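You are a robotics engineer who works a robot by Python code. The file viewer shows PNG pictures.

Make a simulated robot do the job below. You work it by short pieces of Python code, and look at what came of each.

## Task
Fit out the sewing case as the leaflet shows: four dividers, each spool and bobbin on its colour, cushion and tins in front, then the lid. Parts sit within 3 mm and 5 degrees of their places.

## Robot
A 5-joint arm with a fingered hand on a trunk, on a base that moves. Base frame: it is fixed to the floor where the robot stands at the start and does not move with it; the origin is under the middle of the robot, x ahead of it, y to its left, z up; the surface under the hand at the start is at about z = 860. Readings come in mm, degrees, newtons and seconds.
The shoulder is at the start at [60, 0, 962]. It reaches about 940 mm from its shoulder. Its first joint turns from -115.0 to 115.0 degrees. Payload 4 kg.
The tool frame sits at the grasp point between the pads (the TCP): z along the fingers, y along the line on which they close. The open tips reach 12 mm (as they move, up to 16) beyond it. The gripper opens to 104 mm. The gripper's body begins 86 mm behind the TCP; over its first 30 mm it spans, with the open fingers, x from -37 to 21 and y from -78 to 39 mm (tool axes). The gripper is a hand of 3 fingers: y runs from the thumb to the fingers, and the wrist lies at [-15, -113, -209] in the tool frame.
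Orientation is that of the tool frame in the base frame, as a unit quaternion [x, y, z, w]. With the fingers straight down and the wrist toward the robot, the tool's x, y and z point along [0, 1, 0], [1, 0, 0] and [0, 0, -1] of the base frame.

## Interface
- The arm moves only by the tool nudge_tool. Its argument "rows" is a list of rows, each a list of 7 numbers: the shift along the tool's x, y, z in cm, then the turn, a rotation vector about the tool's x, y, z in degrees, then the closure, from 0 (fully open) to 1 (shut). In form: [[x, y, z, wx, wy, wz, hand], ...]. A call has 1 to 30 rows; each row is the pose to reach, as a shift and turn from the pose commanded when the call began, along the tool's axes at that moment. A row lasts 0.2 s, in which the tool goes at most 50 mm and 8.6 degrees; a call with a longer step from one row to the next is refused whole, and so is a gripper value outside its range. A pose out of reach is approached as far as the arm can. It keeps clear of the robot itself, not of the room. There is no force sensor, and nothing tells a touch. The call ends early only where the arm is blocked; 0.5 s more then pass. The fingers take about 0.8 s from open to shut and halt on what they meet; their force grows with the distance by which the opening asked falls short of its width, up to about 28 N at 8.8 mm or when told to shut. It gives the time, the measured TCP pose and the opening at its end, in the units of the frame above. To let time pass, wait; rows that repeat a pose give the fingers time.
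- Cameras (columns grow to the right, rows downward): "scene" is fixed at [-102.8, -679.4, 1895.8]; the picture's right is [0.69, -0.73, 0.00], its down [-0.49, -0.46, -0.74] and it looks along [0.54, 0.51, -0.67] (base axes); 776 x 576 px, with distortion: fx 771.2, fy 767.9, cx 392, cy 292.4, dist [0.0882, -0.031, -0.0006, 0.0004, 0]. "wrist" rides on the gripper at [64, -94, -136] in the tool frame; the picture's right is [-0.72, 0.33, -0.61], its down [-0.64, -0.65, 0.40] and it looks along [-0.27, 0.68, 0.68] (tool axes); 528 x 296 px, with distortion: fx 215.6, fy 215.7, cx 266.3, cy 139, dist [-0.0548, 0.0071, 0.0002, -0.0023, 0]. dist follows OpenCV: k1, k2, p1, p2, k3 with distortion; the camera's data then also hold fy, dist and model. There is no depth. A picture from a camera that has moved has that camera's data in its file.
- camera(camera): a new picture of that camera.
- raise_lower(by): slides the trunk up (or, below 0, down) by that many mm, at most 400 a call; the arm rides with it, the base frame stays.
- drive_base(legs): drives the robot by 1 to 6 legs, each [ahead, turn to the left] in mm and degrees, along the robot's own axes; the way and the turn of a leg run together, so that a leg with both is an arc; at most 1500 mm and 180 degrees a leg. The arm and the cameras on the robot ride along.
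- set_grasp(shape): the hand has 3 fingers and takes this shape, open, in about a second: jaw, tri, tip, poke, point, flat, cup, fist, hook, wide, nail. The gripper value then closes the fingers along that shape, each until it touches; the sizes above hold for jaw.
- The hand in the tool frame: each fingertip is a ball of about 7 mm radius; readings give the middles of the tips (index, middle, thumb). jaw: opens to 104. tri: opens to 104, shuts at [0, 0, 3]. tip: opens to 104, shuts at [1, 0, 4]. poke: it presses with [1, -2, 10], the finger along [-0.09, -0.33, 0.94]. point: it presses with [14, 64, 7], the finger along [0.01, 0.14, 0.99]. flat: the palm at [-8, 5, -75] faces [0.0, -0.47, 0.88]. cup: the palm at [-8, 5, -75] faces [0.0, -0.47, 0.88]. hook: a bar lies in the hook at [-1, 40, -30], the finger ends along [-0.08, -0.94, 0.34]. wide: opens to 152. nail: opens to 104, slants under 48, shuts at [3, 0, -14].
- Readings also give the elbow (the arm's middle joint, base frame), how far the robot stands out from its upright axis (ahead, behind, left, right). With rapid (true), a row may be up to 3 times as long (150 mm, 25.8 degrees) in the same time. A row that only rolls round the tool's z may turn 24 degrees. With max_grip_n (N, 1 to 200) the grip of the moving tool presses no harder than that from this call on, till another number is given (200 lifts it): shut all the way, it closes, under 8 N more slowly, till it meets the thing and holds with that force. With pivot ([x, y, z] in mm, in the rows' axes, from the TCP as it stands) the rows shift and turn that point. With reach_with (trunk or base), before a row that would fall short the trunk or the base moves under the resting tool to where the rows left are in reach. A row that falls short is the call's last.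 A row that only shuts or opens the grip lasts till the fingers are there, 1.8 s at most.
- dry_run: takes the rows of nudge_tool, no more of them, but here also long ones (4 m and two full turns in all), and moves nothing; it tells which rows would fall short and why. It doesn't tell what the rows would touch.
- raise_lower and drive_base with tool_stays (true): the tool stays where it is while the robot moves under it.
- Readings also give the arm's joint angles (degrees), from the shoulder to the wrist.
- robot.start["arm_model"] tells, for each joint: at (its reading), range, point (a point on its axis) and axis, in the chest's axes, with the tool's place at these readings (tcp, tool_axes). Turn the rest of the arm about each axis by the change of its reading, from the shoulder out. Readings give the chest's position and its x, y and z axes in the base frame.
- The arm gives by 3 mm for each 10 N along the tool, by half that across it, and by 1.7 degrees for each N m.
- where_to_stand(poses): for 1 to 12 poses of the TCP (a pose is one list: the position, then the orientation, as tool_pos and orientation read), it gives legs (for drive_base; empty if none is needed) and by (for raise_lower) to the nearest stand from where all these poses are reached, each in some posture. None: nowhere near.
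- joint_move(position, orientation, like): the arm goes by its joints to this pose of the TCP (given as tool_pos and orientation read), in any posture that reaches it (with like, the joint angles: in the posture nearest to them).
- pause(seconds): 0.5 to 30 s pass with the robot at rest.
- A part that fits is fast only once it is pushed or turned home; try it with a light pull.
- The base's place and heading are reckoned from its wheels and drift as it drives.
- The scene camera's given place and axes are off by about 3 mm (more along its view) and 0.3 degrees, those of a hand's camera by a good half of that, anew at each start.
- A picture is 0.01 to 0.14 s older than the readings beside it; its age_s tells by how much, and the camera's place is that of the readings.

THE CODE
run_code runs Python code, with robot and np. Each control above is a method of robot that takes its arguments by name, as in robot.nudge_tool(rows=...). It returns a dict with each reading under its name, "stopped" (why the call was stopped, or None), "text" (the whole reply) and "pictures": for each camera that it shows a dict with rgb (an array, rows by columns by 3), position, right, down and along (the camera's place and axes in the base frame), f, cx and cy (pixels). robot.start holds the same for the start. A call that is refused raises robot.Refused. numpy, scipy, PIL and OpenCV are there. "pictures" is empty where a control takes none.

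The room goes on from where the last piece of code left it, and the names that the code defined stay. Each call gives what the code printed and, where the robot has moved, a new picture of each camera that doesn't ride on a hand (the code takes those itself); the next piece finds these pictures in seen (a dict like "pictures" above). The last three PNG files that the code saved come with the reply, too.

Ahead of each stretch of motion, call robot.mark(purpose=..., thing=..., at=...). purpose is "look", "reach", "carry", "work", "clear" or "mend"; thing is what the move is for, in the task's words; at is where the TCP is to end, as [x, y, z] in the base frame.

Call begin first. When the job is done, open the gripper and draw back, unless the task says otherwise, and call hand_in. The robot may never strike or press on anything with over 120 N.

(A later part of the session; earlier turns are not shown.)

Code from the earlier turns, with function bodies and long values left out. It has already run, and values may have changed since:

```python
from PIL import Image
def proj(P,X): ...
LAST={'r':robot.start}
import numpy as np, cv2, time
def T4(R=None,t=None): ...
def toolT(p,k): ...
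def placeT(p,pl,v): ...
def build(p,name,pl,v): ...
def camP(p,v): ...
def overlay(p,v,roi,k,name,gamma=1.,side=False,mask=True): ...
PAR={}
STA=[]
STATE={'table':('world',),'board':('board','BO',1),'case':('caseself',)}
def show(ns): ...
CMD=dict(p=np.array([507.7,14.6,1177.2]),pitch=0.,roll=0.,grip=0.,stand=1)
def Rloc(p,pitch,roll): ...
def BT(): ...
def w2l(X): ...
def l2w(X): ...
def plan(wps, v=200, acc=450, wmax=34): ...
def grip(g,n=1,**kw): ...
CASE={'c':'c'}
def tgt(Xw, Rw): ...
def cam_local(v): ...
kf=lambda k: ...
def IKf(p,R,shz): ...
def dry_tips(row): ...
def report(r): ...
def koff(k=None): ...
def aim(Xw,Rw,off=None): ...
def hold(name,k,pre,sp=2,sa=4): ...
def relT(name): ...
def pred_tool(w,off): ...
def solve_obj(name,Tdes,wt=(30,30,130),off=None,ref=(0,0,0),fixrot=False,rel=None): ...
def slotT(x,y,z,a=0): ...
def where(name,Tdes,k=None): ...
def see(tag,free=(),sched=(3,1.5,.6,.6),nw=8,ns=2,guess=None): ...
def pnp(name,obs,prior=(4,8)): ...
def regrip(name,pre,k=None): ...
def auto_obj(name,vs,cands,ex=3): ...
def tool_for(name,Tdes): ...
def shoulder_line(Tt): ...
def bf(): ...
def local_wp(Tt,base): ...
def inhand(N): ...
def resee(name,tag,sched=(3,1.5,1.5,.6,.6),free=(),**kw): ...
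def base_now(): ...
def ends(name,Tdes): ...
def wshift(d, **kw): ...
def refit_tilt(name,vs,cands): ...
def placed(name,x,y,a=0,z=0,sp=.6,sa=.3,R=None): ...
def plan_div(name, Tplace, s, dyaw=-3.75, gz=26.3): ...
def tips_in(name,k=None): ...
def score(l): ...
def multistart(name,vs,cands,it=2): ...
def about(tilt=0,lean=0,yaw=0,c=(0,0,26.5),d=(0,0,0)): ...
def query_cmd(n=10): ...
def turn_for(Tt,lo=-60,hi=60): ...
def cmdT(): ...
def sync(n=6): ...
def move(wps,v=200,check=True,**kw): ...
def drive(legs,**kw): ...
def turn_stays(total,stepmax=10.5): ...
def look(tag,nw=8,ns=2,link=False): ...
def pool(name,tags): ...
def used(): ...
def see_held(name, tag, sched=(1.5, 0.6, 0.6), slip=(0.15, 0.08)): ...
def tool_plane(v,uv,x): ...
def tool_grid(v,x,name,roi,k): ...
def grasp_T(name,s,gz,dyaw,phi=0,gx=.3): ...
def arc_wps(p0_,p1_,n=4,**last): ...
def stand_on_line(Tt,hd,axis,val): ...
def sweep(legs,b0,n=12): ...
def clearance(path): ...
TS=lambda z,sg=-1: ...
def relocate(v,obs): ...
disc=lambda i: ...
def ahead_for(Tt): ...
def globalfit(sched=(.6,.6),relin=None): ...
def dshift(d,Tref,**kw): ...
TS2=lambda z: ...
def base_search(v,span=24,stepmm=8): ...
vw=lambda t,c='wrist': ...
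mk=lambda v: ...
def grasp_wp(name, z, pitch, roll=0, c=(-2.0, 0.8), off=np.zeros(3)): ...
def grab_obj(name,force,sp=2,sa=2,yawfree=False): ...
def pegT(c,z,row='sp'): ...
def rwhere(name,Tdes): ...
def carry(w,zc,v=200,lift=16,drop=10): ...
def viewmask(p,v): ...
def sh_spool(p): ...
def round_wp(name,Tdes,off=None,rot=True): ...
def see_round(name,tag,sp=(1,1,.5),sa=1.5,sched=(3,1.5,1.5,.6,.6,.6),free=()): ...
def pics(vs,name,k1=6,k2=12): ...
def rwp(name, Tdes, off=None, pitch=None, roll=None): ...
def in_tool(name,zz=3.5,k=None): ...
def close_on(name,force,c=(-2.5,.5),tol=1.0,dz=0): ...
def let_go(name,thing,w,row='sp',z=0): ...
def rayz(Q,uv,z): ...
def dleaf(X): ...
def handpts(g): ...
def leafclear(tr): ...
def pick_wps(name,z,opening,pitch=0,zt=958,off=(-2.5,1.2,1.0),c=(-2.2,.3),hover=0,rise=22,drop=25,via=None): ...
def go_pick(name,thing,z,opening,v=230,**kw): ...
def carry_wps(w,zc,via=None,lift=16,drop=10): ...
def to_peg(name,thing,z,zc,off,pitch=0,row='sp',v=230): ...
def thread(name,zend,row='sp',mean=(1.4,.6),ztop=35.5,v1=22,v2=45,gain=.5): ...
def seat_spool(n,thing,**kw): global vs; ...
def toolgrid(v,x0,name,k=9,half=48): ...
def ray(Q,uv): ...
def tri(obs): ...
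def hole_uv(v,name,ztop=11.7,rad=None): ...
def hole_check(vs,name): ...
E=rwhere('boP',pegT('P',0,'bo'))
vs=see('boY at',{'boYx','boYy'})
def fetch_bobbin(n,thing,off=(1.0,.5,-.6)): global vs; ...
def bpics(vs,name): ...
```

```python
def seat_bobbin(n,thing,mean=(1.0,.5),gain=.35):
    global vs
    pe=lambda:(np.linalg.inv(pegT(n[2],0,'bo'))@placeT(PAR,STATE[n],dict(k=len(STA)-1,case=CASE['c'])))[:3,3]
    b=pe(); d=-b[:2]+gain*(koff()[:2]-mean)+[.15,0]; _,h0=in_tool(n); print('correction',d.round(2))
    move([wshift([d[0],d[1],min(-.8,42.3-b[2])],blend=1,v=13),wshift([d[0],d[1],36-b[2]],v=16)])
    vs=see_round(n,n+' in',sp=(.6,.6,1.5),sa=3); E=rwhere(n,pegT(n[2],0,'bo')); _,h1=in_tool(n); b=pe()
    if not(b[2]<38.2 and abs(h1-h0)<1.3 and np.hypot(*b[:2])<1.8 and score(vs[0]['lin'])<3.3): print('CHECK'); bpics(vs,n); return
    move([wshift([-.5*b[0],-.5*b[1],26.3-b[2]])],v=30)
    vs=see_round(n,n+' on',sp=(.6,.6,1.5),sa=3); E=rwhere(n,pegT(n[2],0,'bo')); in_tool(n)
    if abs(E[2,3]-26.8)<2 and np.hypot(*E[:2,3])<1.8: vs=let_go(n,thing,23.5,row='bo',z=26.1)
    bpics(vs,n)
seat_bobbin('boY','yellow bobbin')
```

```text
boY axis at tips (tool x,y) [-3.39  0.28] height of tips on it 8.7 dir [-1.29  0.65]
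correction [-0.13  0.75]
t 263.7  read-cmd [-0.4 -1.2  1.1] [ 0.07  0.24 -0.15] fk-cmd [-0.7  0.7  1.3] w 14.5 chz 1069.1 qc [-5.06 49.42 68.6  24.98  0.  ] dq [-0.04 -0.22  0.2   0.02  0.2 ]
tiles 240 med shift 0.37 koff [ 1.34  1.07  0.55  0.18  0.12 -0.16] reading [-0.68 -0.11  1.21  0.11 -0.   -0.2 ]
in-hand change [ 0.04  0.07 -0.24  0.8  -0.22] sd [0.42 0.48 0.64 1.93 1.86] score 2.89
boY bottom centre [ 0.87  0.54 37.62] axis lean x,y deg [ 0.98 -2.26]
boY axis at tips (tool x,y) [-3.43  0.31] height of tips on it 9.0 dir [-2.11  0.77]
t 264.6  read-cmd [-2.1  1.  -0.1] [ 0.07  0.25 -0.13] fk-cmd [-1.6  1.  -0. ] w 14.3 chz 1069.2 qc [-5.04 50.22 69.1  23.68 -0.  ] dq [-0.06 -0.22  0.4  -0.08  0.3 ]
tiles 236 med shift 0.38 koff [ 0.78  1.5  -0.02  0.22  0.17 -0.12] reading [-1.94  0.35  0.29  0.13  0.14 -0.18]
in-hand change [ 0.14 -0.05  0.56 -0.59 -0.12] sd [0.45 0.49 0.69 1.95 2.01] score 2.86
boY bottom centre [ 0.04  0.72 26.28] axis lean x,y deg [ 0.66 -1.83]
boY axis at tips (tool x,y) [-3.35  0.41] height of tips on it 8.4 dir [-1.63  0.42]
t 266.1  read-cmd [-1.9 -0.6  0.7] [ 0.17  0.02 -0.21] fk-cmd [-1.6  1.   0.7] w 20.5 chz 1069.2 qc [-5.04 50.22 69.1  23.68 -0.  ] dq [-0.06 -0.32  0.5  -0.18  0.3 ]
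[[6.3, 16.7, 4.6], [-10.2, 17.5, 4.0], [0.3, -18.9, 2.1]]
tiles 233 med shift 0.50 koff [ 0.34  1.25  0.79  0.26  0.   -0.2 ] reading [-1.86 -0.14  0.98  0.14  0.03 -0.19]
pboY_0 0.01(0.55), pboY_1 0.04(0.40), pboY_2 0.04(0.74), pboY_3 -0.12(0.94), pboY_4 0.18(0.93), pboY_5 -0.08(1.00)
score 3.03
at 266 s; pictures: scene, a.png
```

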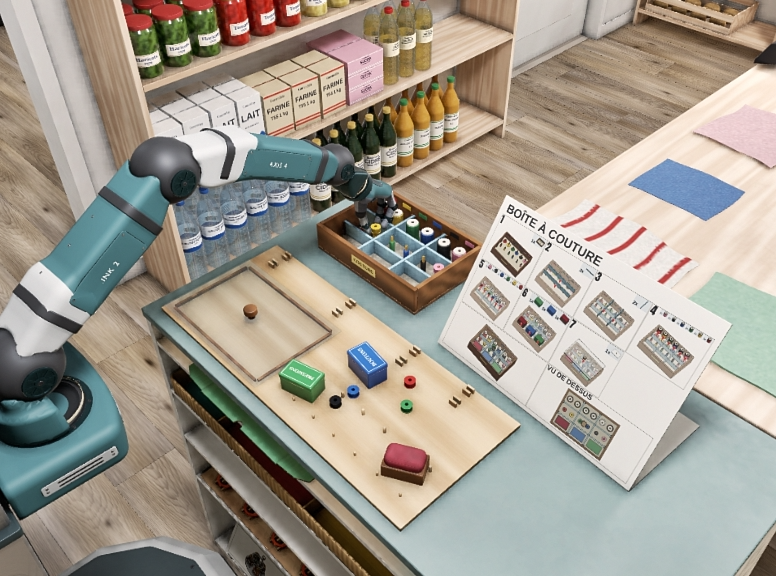

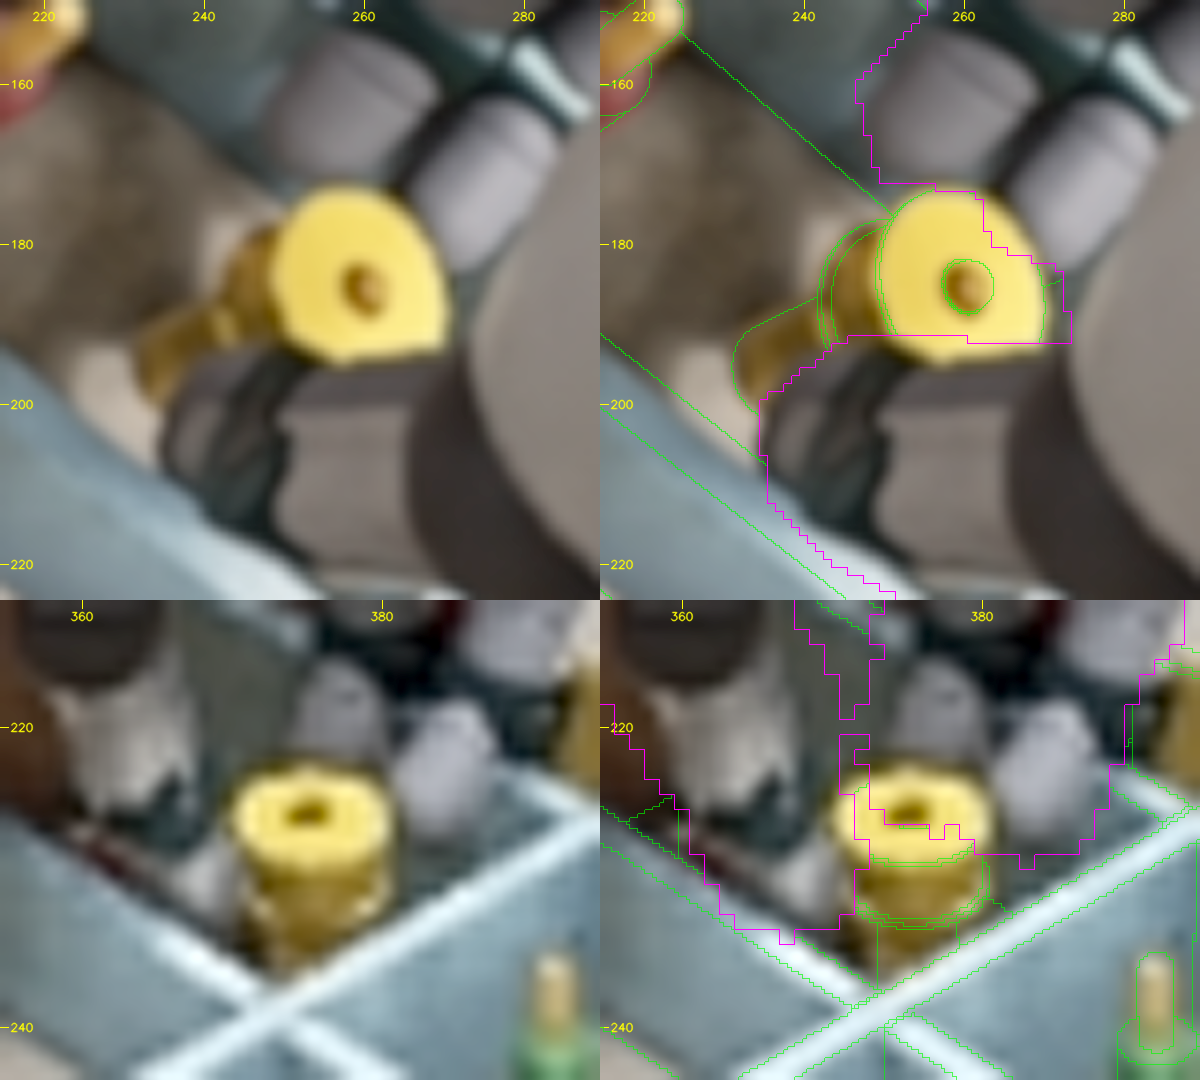

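```python
w=go_pick('boR','red bobbin',9.2,31,off=(-1.8,1.2,.9),c=(-2.3,-.2),zt=953,drop=20)
vs=see('boR at',{'boRx','boRy'}); c_,h_=in_tool('boR'); show(['boRx','boRy']); print(score(vs[0]['lin'])); bpics(vs,'boR')
```

```text
via None leaflet clearance 67
t 270.1  read-cmd [0.1 0.8 0.6] [ 0.13 -0.18 -0.09] fk-cmd [-1.1  0.1 -0.2] w 29.7 chz 1069.2 qc [ 29.44  30.99 109.86   2.15   0.  ] dq [ 0.06 -0.09  0.24 -0.15  0.1 ]
tiles 157 med shift 0.34 koff [-1.27  0.14  0.58 -0.21 -0.27 -0.32] reading [-0.69 -0.02  0.46 -0.01 -0.11 -0.12]
boR axis at tips (tool x,y) [-1.61 -1.19] height of tips on it 8.9 dir [-0.05  0.34]
boRx 565.71(0.06), boRy -92.62(0.06)
3.196107948251347
at 270 s; pictures: scene, a.png
```

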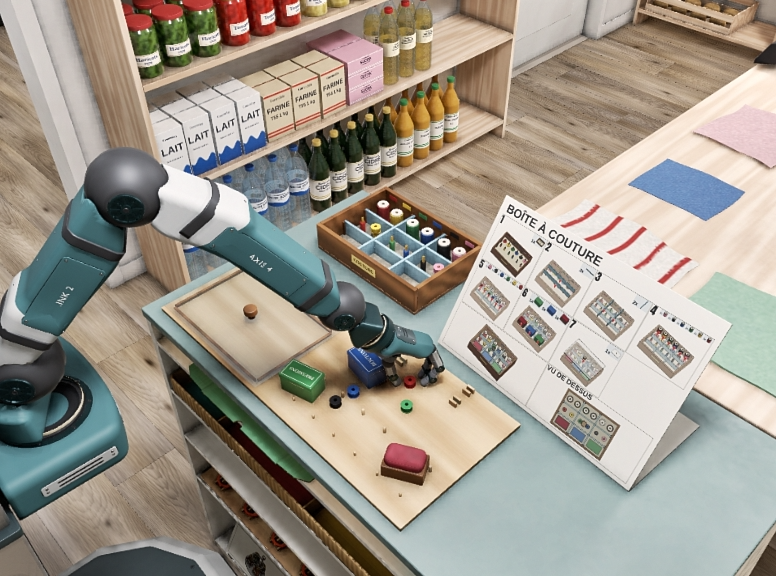

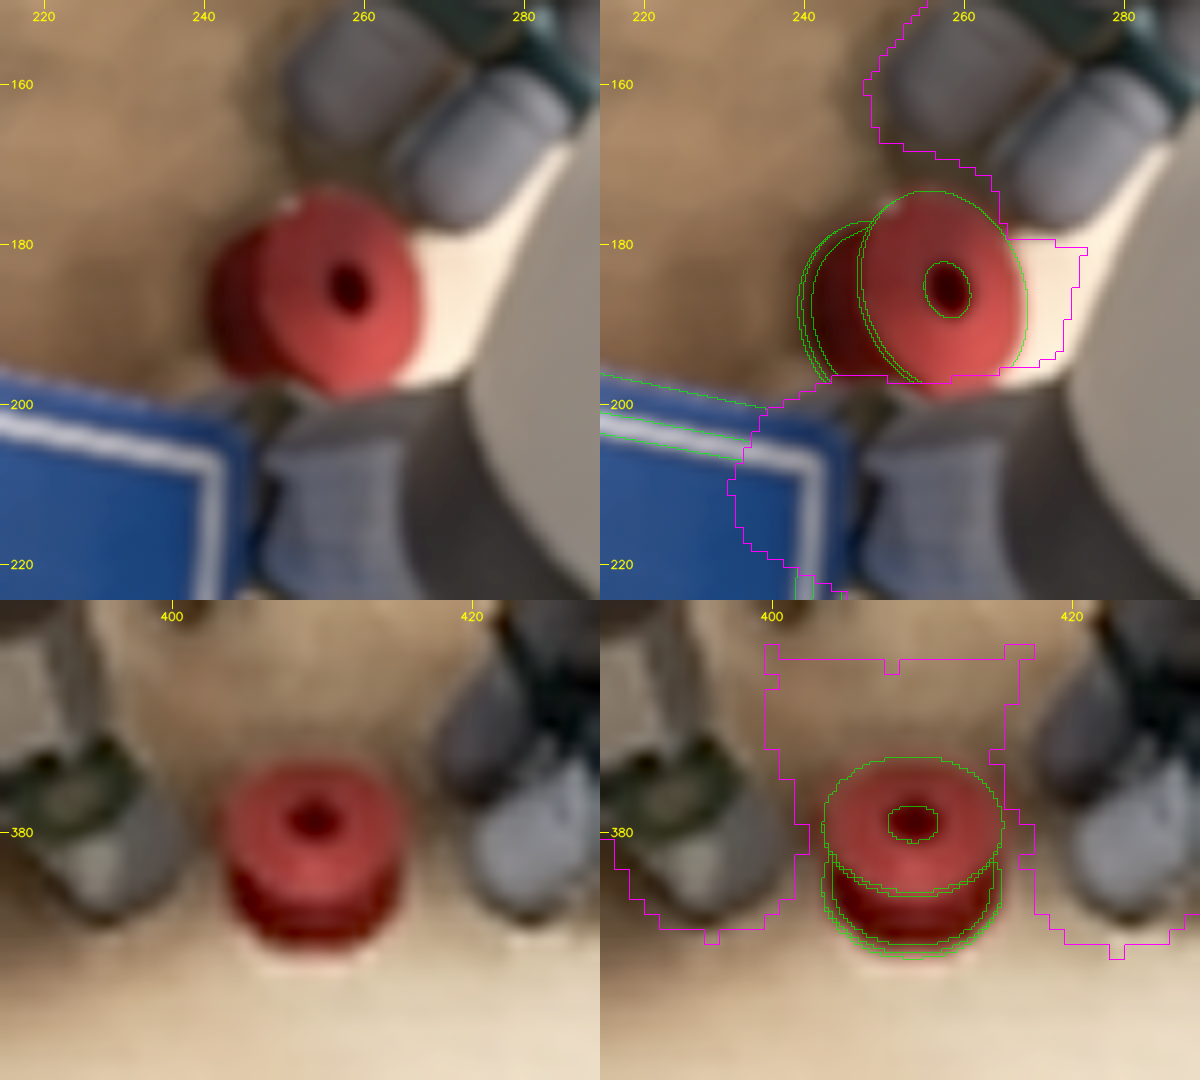

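```python
fetch_bobbin('boR','red bobbin',off=(1.0,.7,-.8))
```

```text
boR axis at tips (tool x,y) [-1.61 -1.19] height of tips on it 8.9 dir [-0.05  0.34]
boR axis at tips (tool x,y) [-1.61 -1.19] height of tips on it 8.9 dir [-0.05  0.34]
t 271.2  read-cmd [-1.1  0.8  2.6] [ 0.11  0.09 -0.16] fk-cmd [-2.   1.   1.3] w 11.5 chz 1069.2 qc [ 29.37  30.91 110.08   2.02   0.  ] dq [ 0.03 -0.41  0.42  0.08  0.2 ]
[[6.2, 13.0, 3.3], [-11.0, 11.2, 3.4], [-0.9, -17.6, 4.7]]
tiles 152 med shift 0.42 koff [-3.05  1.37  1.27  0.01 -0.18 -0.25] reading [-1.94  0.53  1.74  0.1   0.01 -0.17]
boR axis at tips (tool x,y) [-0.65 -1.07] height of tips on it 9.7 dir [0.77 0.46]
via None leaflet clearance 84 lean [0.38 0.81]
t 274.9  read-cmd [-0.9  1.1 -0.8] [ 0.05 -0.33  0.14] fk-cmd [ 0.2  1.8 -1.4] w 10.3 chz 1069.1 qc [-8.17 49.67 66.59 26.74  0.  ] dq [-0.13  0.03  0.31 -0.64  0.1 ]
tiles 182 med shift 0.39 koff [ 2.71  2.29 -1.62  0.15 -0.29  0.11] reading [ 0.11  1.53 -1.04  0.13 -0.31  0.04]
in-hand change [ 0.18 -0.15  0.03  2.21 -0.55] sd [0.38 0.43 0.44 1.47 1.55] score 3.04
boR bottom centre [ 2.07  1.57 43.7 ] axis lean x,y deg [ 1.13 -1.35]
boR axis at tips (tool x,y) [-1.02 -0.69] height of tips on it 9.6 dir [-1.35  1.29]
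hole px off model: wrist [-0.03 -0.12] scene [-0.76 -0.53] triangulated rel. pin [ 0.97  2.04 45.45] [0.09, 0.09]
at 275 s; pictures: scene, a.png
```

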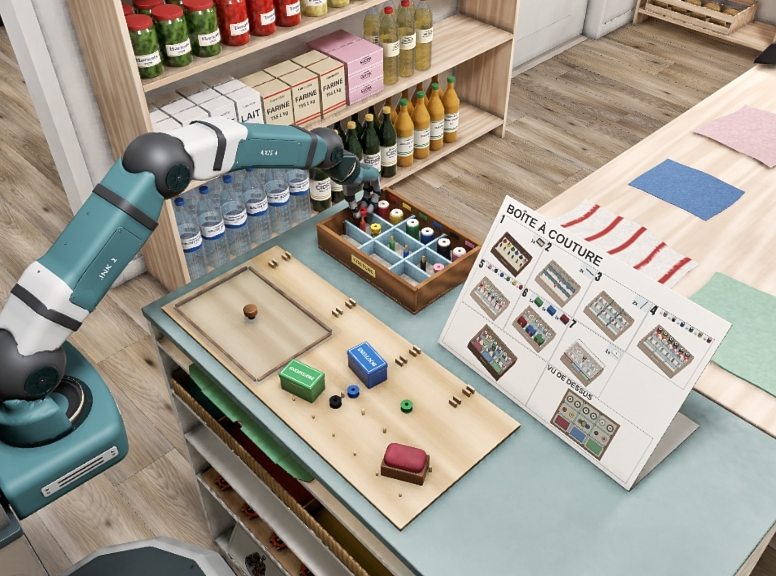

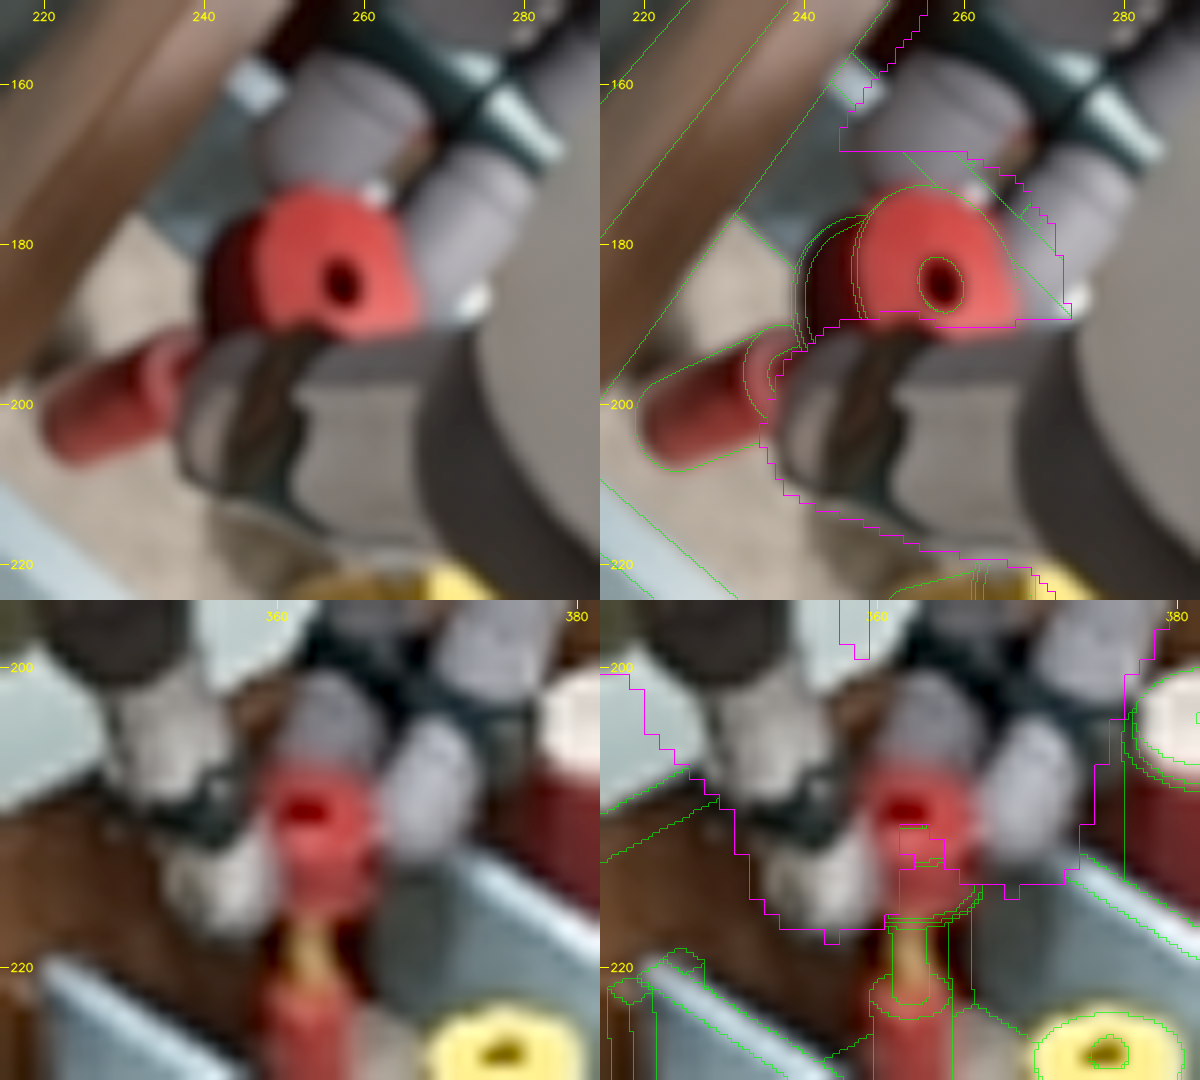

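```python
seat_bobbin('boR','red bobbin',gain=.3)
```

```text
boR axis at tips (tool x,y) [-1.02 -0.69] height of tips on it 9.6 dir [-1.35  1.29]
correction [-1.41 -1.03]
t 276.0  read-cmd [-0.8  1.3 -0.7] [ 0.04 -0.33  0.13] fk-cmd [-1.4  1.2 -1.8] w 10.6 chz 1069.1 qc [-8.1  49.94 67.42 25.64 -0.  ] dq [-0.1  -0.24  0.88 -0.94  0.  ]
tiles 184 med shift 0.38 koff [ 1.39  1.62 -1.32  0.09 -0.44  0.1 ] reading [-1.18  1.16 -1.33  0.11 -0.35  0.05]
in-hand change [ 0.11 -0.    0.44 -0.5   1.  ] sd [0.4  0.47 0.66 1.96 1.87] score 3.03
boR bottom centre [-0.55 -0.04 36.73] axis lean x,y deg [ 1.4  -0.24]
boR axis at tips (tool x,y) [-0.8  -0.52] height of tips on it 9.2 dir [-0.36  1.81]
t 276.8  read-cmd [-1.9  1.3 -0.8] [ 0.04 -0.33  0.13] fk-cmd [-1.4  1.2 -1.1] w 10.5 chz 1069.1 qc [-8.1  50.79 67.65 24.57 -0.  ] dq [-0.1  -0.29  0.85 -0.87  0.  ]
tiles 183 med shift 0.40 koff [ 1.14  1.17 -1.5  -0.01 -0.36  0.09] reading [-1.66  0.82 -0.77 -0.01 -0.31  0.1 ]
in-hand change [ 0.11 -0.05  0.01  0.62  0.62] sd [0.44 0.54 0.85 2.26 2.08] score 2.92
boR bottom centre [-0.45 -0.45 26.13] axis lean x,y deg [ 2.36 -0.19]
boR axis at tips (tool x,y) [-0.8  -0.26] height of tips on it 9.2 dir [-0.51  2.68]
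t 278.1  read-cmd [-2.   0.9 -0.1] [ 0.13 -0.39  0.05] fk-cmd [-1.4  1.2 -0.4] w 25.7 chz 1069.1 qc [-8.1  50.79 67.65 24.57 -0.  ] dq [-0.1  -0.39  0.95 -0.97  0.  ]
[[6.5, 18.7, 4.4], [-11.1, 17.9, 3.3], [-0.1, -19.0, 2.1]]
tiles 181 med shift 0.49 koff [ 1.06  0.9  -0.83  0.07 -0.17 -0.05] reading [-1.68  0.67 -0.12 -0.   -0.39  0.1 ]
pboR_0 0.14(0.61), pboR_1 -0.06(0.39), pboR_2 -0.27(0.79), pboR_3 -0.27(0.95), pboR_4 0.17(0.95), pboR_5 -0.03(1.00)
score 3.10
at 278 s; pictures: scene, a.png
```

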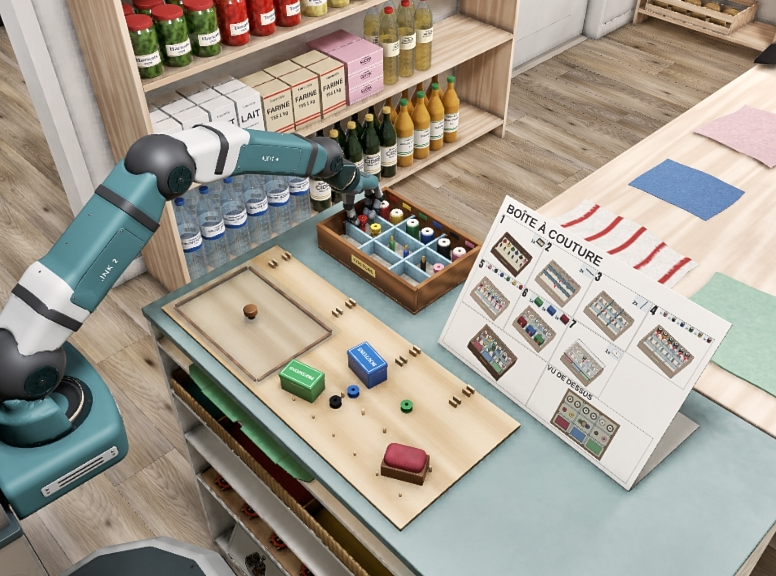

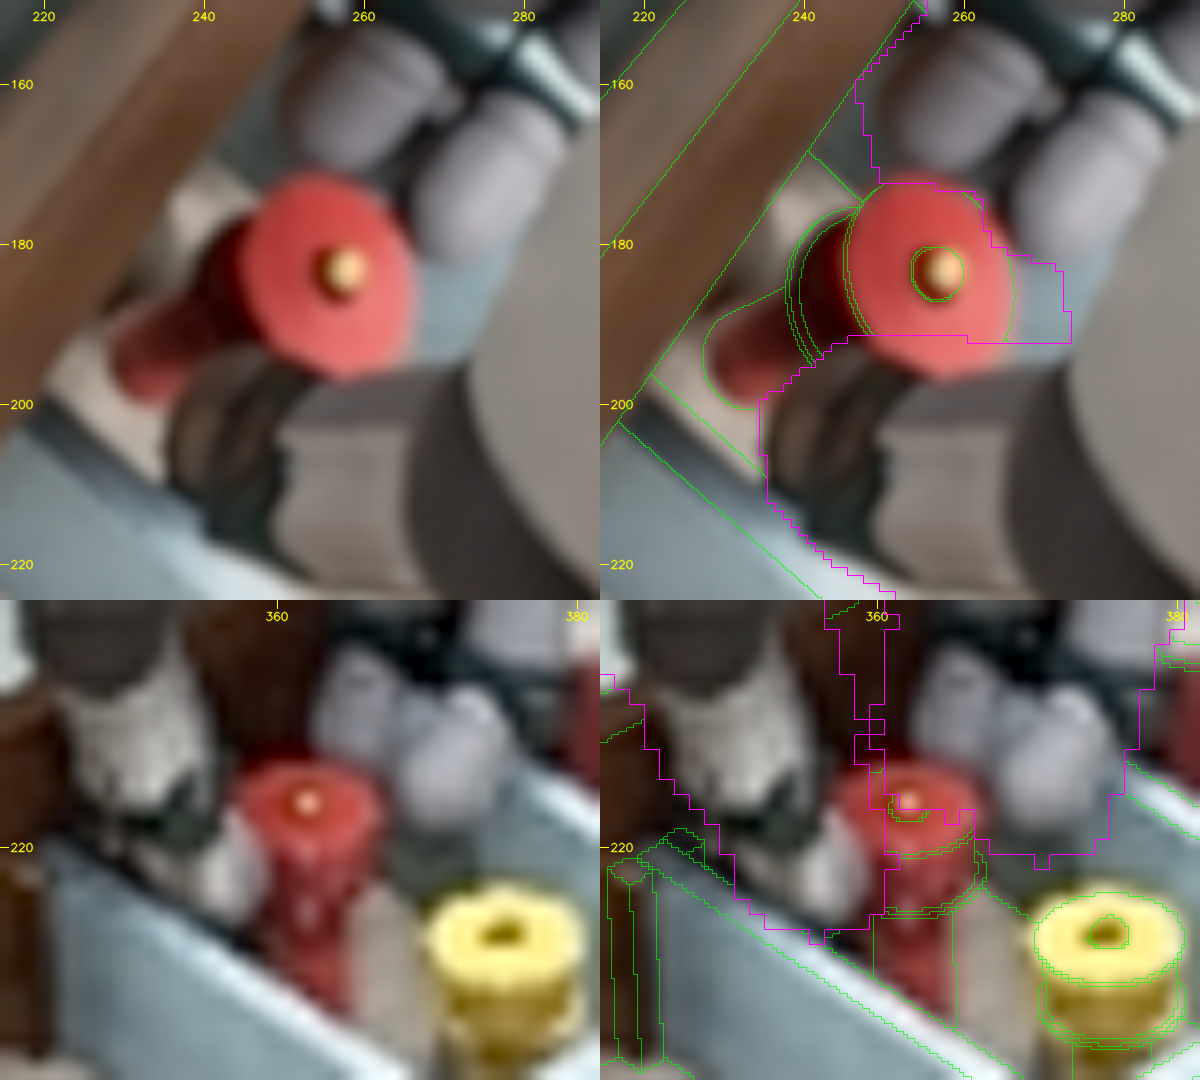

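```python
w=go_pick('boG','green bobbin',8.9,31,off=(-2.0,1.0,.9),c=(-2.3,-.2),zt=953,drop=20)
vs=see('boG at',{'boGx','boGy'}); c_,h_=in_tool('boG'); show(['boGx','boGy']); print(score(vs[0]['lin'])); bpics(vs,'boG')
if np.hypot(c_[0]+2.3,c_[1])<3 and 7<h_<11 and score(vs[0]['lin'])<3.3: fetch_bobbin('boG','green bobbin',off=(1.3,.9,-1.0))
```

```text
via None leaflet clearance 84
t 282.1  read-cmd [-0.2  1.5  1.7] [-0.04 -0.15 -0.05] fk-cmd [-0.4  1.3  1.1] w 30.0 chz 1069.2 qc [ 34.77  29.08 113.39   0.53   0.  ] dq [-0.07 -0.28  0.31 -0.13  0.2 ]
tiles 204 med shift 0.72 koff [-1.31  1.68  1.05 -0.09  0.1  -0.31] reading [-0.56  1.12  1.9   0.03 -0.11 -0.11]
boG axis at tips (tool x,y) [-3.21 -0.36] height of tips on it 9.1 dir [-0.13 -0.03]
boGx 521.38(0.05), boGy -125.04(0.05)
3.2852439014145713
boG axis at tips (tool x,y) [-3.21 -0.36] height of tips on it 9.1 dir [-0.13 -0.03]
boG axis at tips (tool x,y) [-3.21 -0.36] height of tips on it 9.1 dir [-0.13 -0.03]
t 283.0  read-cmd [-0.6  1.8  2.5] [ 0.01  0.02 -0.05] fk-cmd [-1.1  1.8  1.3] w 10.1 chz 1069.2 qc [ 34.77  29.08 113.39   0.53   0.  ] dq [-0.07 -0.38  0.41 -0.03  0.2 ]
[[6.1, 12.4, 3.7], [-11.3, 11.8, 4.7], [-0.4, -17.6, 4.5]]
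tiles 202 med shift 0.64 koff [-2.15  2.29  1.58 -0.05 -0.13 -0.31] reading [-1.18  1.37  1.97  0.12 -0.1  -0.1 ]
boG axis at tips (tool x,y) [-2.08 -1.68] height of tips on it 9.5 dir [-0.23 -0.52]
via None leaflet clearance 76 lean [-0.52 -0.22]
t 286.5  read-cmd [ 0.7 -0.3  1. ] [ 0.01 -0.16  0.03] fk-cmd [0.  0.6 0.9] w 8.6 chz 1069.1 qc [-1.07 48.61 68.55 25.85 -0.  ] dq [-0.03 -0.21  0.35 -0.45  0.1 ]
tiles 340 med shift 0.31 koff [ 1.6   0.45  0.38  0.23 -0.34 -0.1 ] reading [ 0.13 -0.    0.97  0.04 -0.29 -0.09]
in-hand change [ 0.56 -0.64  0.11  0.5   0.5 ] sd [0.41 0.49 0.47 1.66 1.68] score 2.63
boG bottom centre [ 1.2  -0.56 45.99] axis lean x,y deg [-0.17 -0.5 ]
boG axis at tips (tool x,y) [-2.21 -0.72] height of tips on it 9.4 dir [-0.28  0.18]
hole px off model: wrist [0.02 0.09] scene [-0.07 -0.33] triangulated rel. pin [ 0.93 -0.52 46.65] [0.22, 0.22]
at 287 s; pictures: scene, a.png
```

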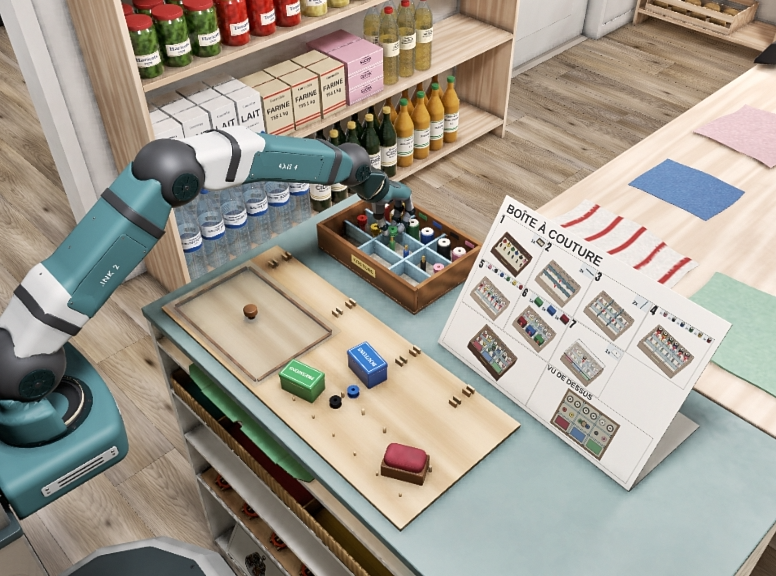

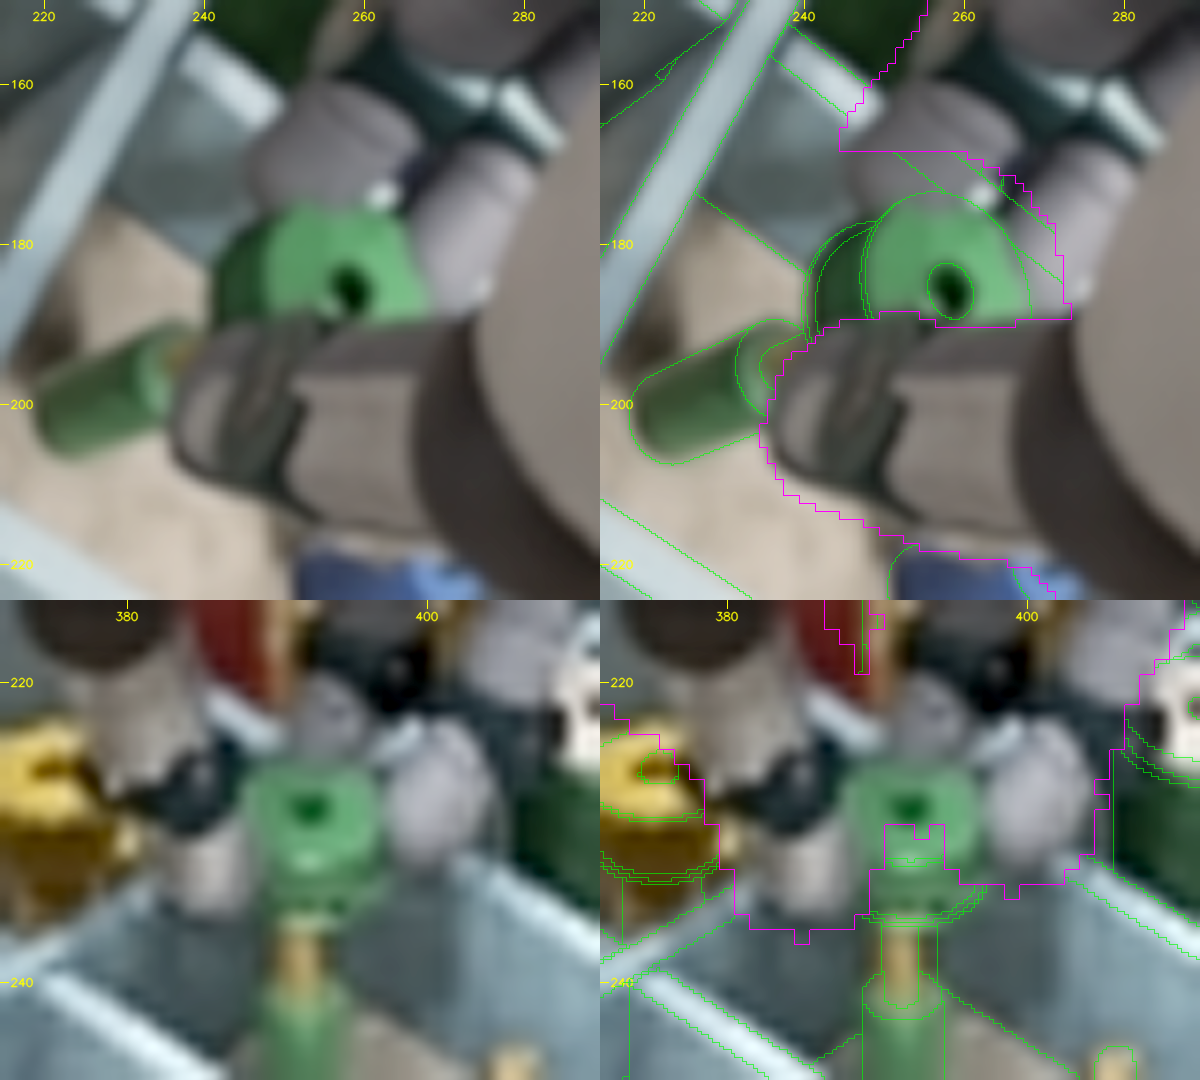

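```python
seat_bobbin('boG','green bobbin',gain=.3)
```

```text
boG axis at tips (tool x,y) [-2.21 -0.72] height of tips on it 9.4 dir [-0.28  0.18]
correction [-0.87  0.54]
t 287.6  read-cmd [-2.9  0.5  0.5] [ 0.1  -0.26 -0.  ] fk-cmd [-1.4  0.1 -0.3] w 8.5 chz 1069.1 qc [-1.11 49.19 69.2  24.61 -0.  ] dq [ 0.01 -0.39  0.9  -0.81  0.2 ]
tiles 345 med shift 0.33 koff [ 0.54  0.58 -0.46  0.24 -0.39 -0.13] reading [-1.81  0.17  0.13  0.15 -0.29 -0.16]
in-hand change [ 0.07 -0.    0.24 -0.02  0.38] sd [0.4  0.5  0.71 2.17 2.  ] score 2.68
boG bottom centre [-0.66  0.2  35.4 ] axis lean x,y deg [ 0.07 -0.26]
boG axis at tips (tool x,y) [-2.13 -0.62] height of tips on it 9.1 dir [-0.02  0.46]
t 288.4  read-cmd [-2.2  0.9  2.5] [ 0.09 -0.25  0.09] fk-cmd [-2.   1.4  1.4] w 8.5 chz 1069.1 qc [-1.1  49.96 69.36 23.69 -0.  ] dq [-0.1  -0.66  1.14 -0.89  0.2 ]
tiles 345 med shift 0.34 koff [-0.08  1.19  0.8   0.27 -0.46 -0.1 ] reading [-2.26  0.93  1.86  0.16 -0.35 -0.09]
in-hand change [ 0.01 -0.12  0.11 -0.02 -0.42] sd [0.46 0.53 0.88 2.11 2.1 ] score 2.65
boG bottom centre [-0.82  0.64 27.66] axis lean x,y deg [-0.34 -0.53]
boG axis at tips (tool x,y) [-2.25 -0.58] height of tips on it 9.0 dir [-0.28  0.13]
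t 289.9  read-cmd [-2.6 -0.1  0.3] [ 0.1  -0.25 -0.01] fk-cmd [-2.8  1.4  0.1] w 24.3 chz 1069.1 qc [-1.1  49.96 69.36 23.69 -0.  ] dq [-0.1  -0.66  1.34 -0.99  0.2 ]
[[6.6, 18.6, 3.0], [-10.1, 19.1, 3.8], [-0.2, -19.3, 3.2]]
tiles 341 med shift 0.45 koff [-0.79  1.24  0.18  0.23 -0.38 -0.09] reading [-2.99  0.66  0.33  0.12 -0.35 -0.11]
pboG_0 0.01(0.52), pboG_1 -0.10(0.39), pboG_2 0.06(0.72), pboG_3 -0.58(0.91), pboG_4 0.05(0.89), pboG_5 -0.04(1.00)
score 2.89
at 290 s; pictures: scene, a.png
```

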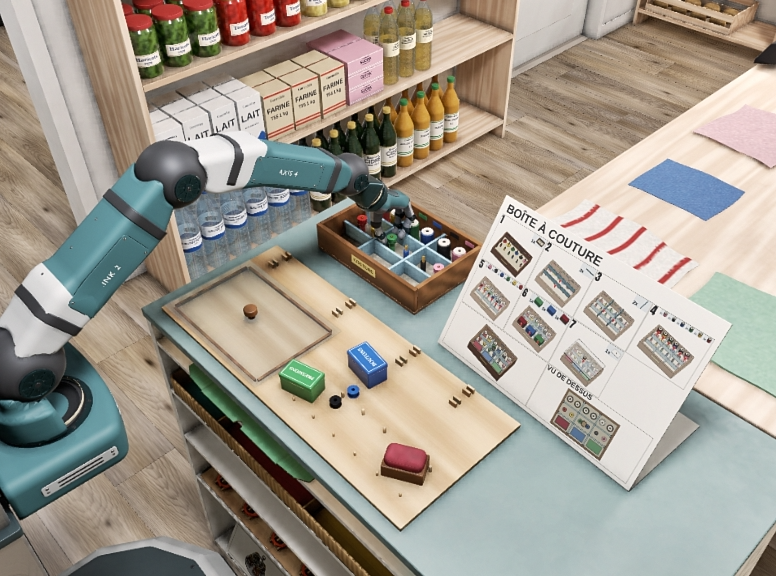

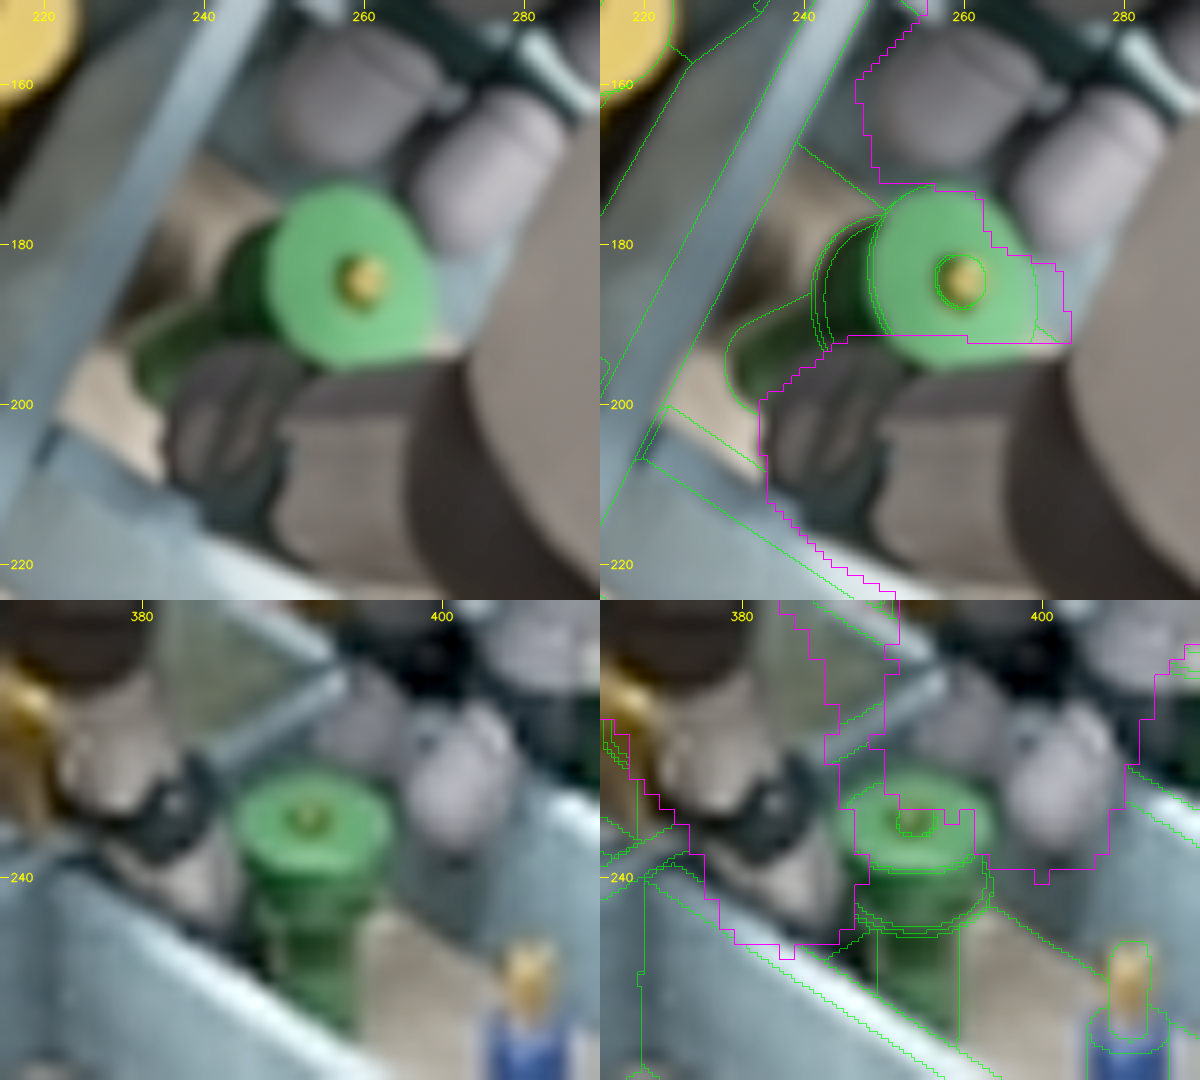

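```python
v=vw('s1','scene'); toolgrid(v,0,'a.png',k=11,half=60)
def thumb_wp(X,pitch,off,tip=(0,-60,2.3)):
    X=w2l(X); p=X.copy()
    for i in range(4): p=X-Rloc(p,pitch,0)@np.array(tip)
    return dict(p=p-np.array(off),pitch=pitch,roll=0)
for n,d in(('boB',(0,-27)),('boK',(-8,-11.5))):
    c=np.array([PAR[n+'x'],PAR[n+'y']]); u=np.array(d)/np.hypot(*d)
    for s in(c-5*u,c-5*u+d):
        w=thumb_wp(np.r_[s,PAR['zb']+18.7],7,(0,0,0)); T=BT()@T4(Rloc(w['p'],7,0),w['p'])
        print(n,s.round(0),'fingers',[(T@np.r_[f,1])[:3].round(0)-[0,0,round(PAR['zb'])] for f in([6,59,3],[-11,59,4])],'wrist d %.0f'%np.linalg.norm(w['p']+Rloc(w['p'],7,0)@[-15,-113,-209]-[60,0,1069]))
for h in('hS1','hS2','hL1','hL2'):
    pr,A=build(PAR,h,STATE[h],dict(k=len(STA)-1,case=CASE['c'])); print(h,[(a[:,3]-[0,0,PAR['zb']]).round(0).tolist() for a in A])
```

```text
s1 view dir in tool [0.75 0.44 0.49] [[6.1, 57.6, 2.4], [-10.9, 59.4, 5.0], [0.2, -59.2, 2.7]]
boB [483. -31.] fingers [array([583., -94.,  33.]), array([ 574., -108.,   32.])] wrist d 390
boB [483. -58.] fingers [array([ 580., -125.,   33.]), array([ 570., -139.,   32.])] wrist d 405
boK [449. -26.] fingers [array([547., -92.,  33.]), array([ 537., -106.,   32.])] wrist d 359
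boK [441. -38.] fingers [array([ 537., -107.,   33.]), array([ 527., -120.,   32.])] wrist d 359
hS1 [[580.0, -177.0, 5.0], [588.0, -47.0, 5.0], [591.0, -178.0, 5.0], [599.0, -48.0, 5.0]]
hS2 [[614.0, -179.0, 5.0], [622.0, -49.0, 5.0], [625.0, -180.0, 5.0], [633.0, -50.0, 5.0]]
hL1 [[598.0, 128.0, 5.0], [610.0, 329.0, 5.0], [609.0, 127.0, 5.0], [621.0, 328.0, 5.0]]
hL2 [[632.0, 126.0, 5.0], [644.0, 327.0, 5.0], [643.0, 125.0, 5.0], [655.0, 326.0, 5.0]]
at 290 s; pictures: a.png
```

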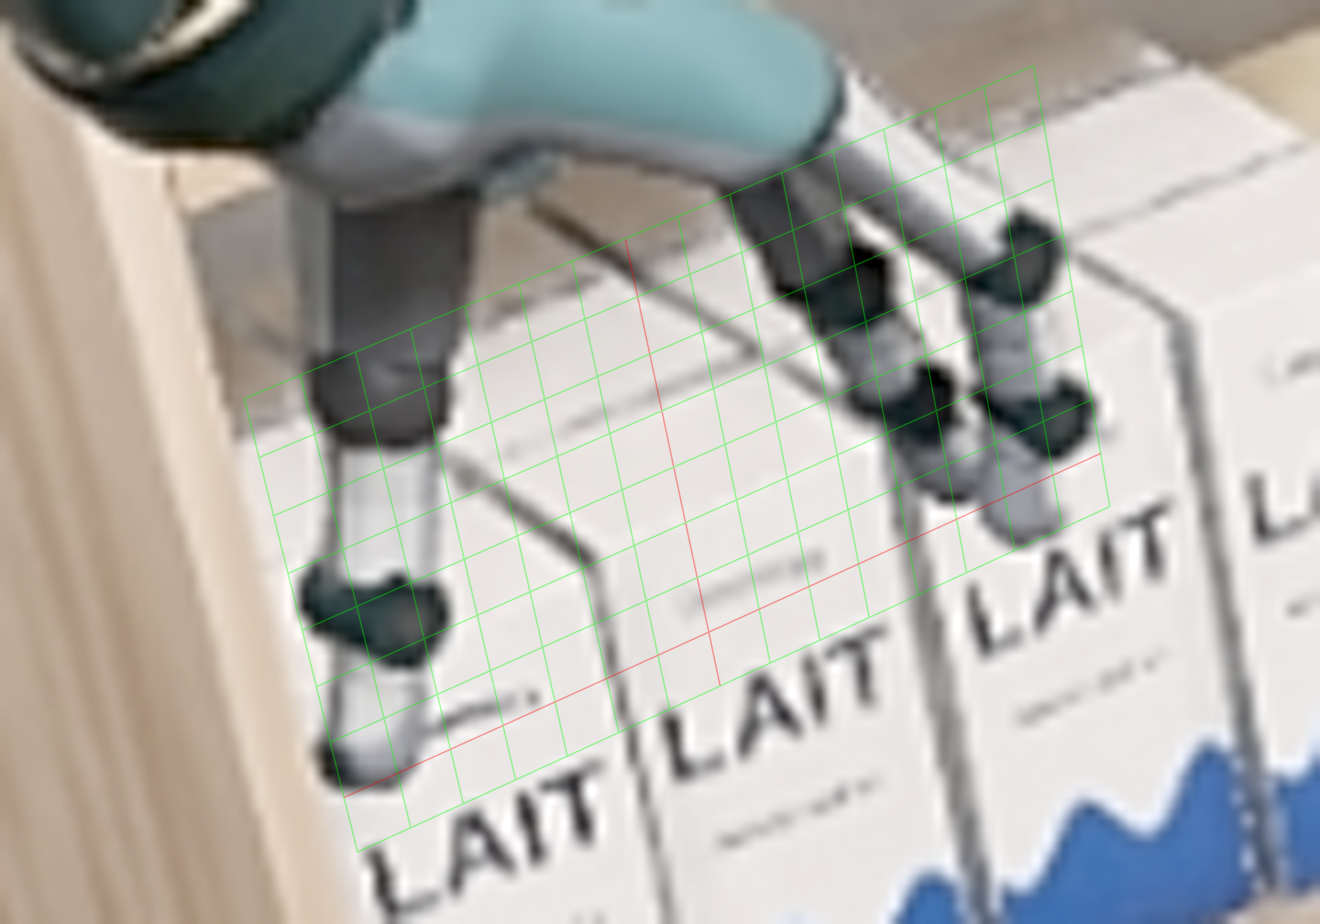

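```python
def thumb_to(n,thing,d,off,zt=960,pitch=7):
    c=np.array([PAR[n+'x'],PAR[n+'y']]); u=np.array(d)/np.hypot(*d); w=thumb_wp(np.r_[c-4.5*u,PAR['zb']+18.7+2],pitch,off)
    p0=CMD['p'].copy(); up=np.r_[p0[:2],zt]; ov=np.r_[w['p'][:2],zt]
    W_=[dict(p=p0+[0,0,14],v=90,blend=5),dict(p=up,blend=14),dict(p=up+(ov-up)*.8,grip=0,pitch=pitch,blend=150),dict(p=ov,blend=22),dict(v=80,**w)]
    cl=leafclear(plan(W_,230)); print('leaflet',cl); assert cl>40
    robot.mark(purpose='reach',thing=thing,at=[float(a) for a in l2w(w['p']).round(0)]); move(W_,v=230)
def thumb_rel(n):
    k=len(STA)-1; T=toolT(PAR,k); X=(T@[0,-60,2.3,1])[:3]-[PAR[n+'x'],PAR[n+'y'],PAR['zb']]; print('thumb centre rel.',n,X.round(2),STA[k]['r']['fingertips'][2]); return X
thumb_to('boB','blue bobbin',(0,-27),(-1.8,1.2,1.0))
vs=see('boB thumb',{'boBx','boBy'}); X=thumb_rel('boB'); print(score(vs[0]['lin']))
def tpics(vs,n):
    X=placeT(PAR,STATE[n],vs[0])[:3,3]; u=proj(camP(PAR,vs[1]),X+[0,0,5]).astype(int)
    a=overlay(PAR,vs[0],(150,186,290,296),5,None,gamma=.75,side=True); b=overlay(PAR,vs[1],(u[0]-35,u[1]-30,u[0]+35,u[1]+25),10,None,gamma=.75,side=True)
    Image.fromarray(np.concatenate([a,b],0)).save('a.png')
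tpics(vs,'boB')
```

```text
leaflet 67.49889708224813
t 293.8  read-cmd [-1.1 -0.4 -0. ] [-0.04 -0.19 -0.04] fk-cmd [-0.6  0.3 -0.2] w 98.0 chz 1069.2 qc [ 29.38  22.75 124.02 -10.77   0.  ] dq [ 0.02 -0.05  0.28 -0.43  0.  ]
tiles 149 med shift 0.41 koff [-1.71  0.4  -0.3  -0.1  -0.31 -0.1 ] reading [-1.03 -0.28 -0.02 -0.07 -0.16 -0.04]
thumb centre rel. boB [ 0.13  3.76 19.07] [-0.6, -59.1, 2.1]
3.022797265178689
at 294 s; pictures: scene, a.png
```

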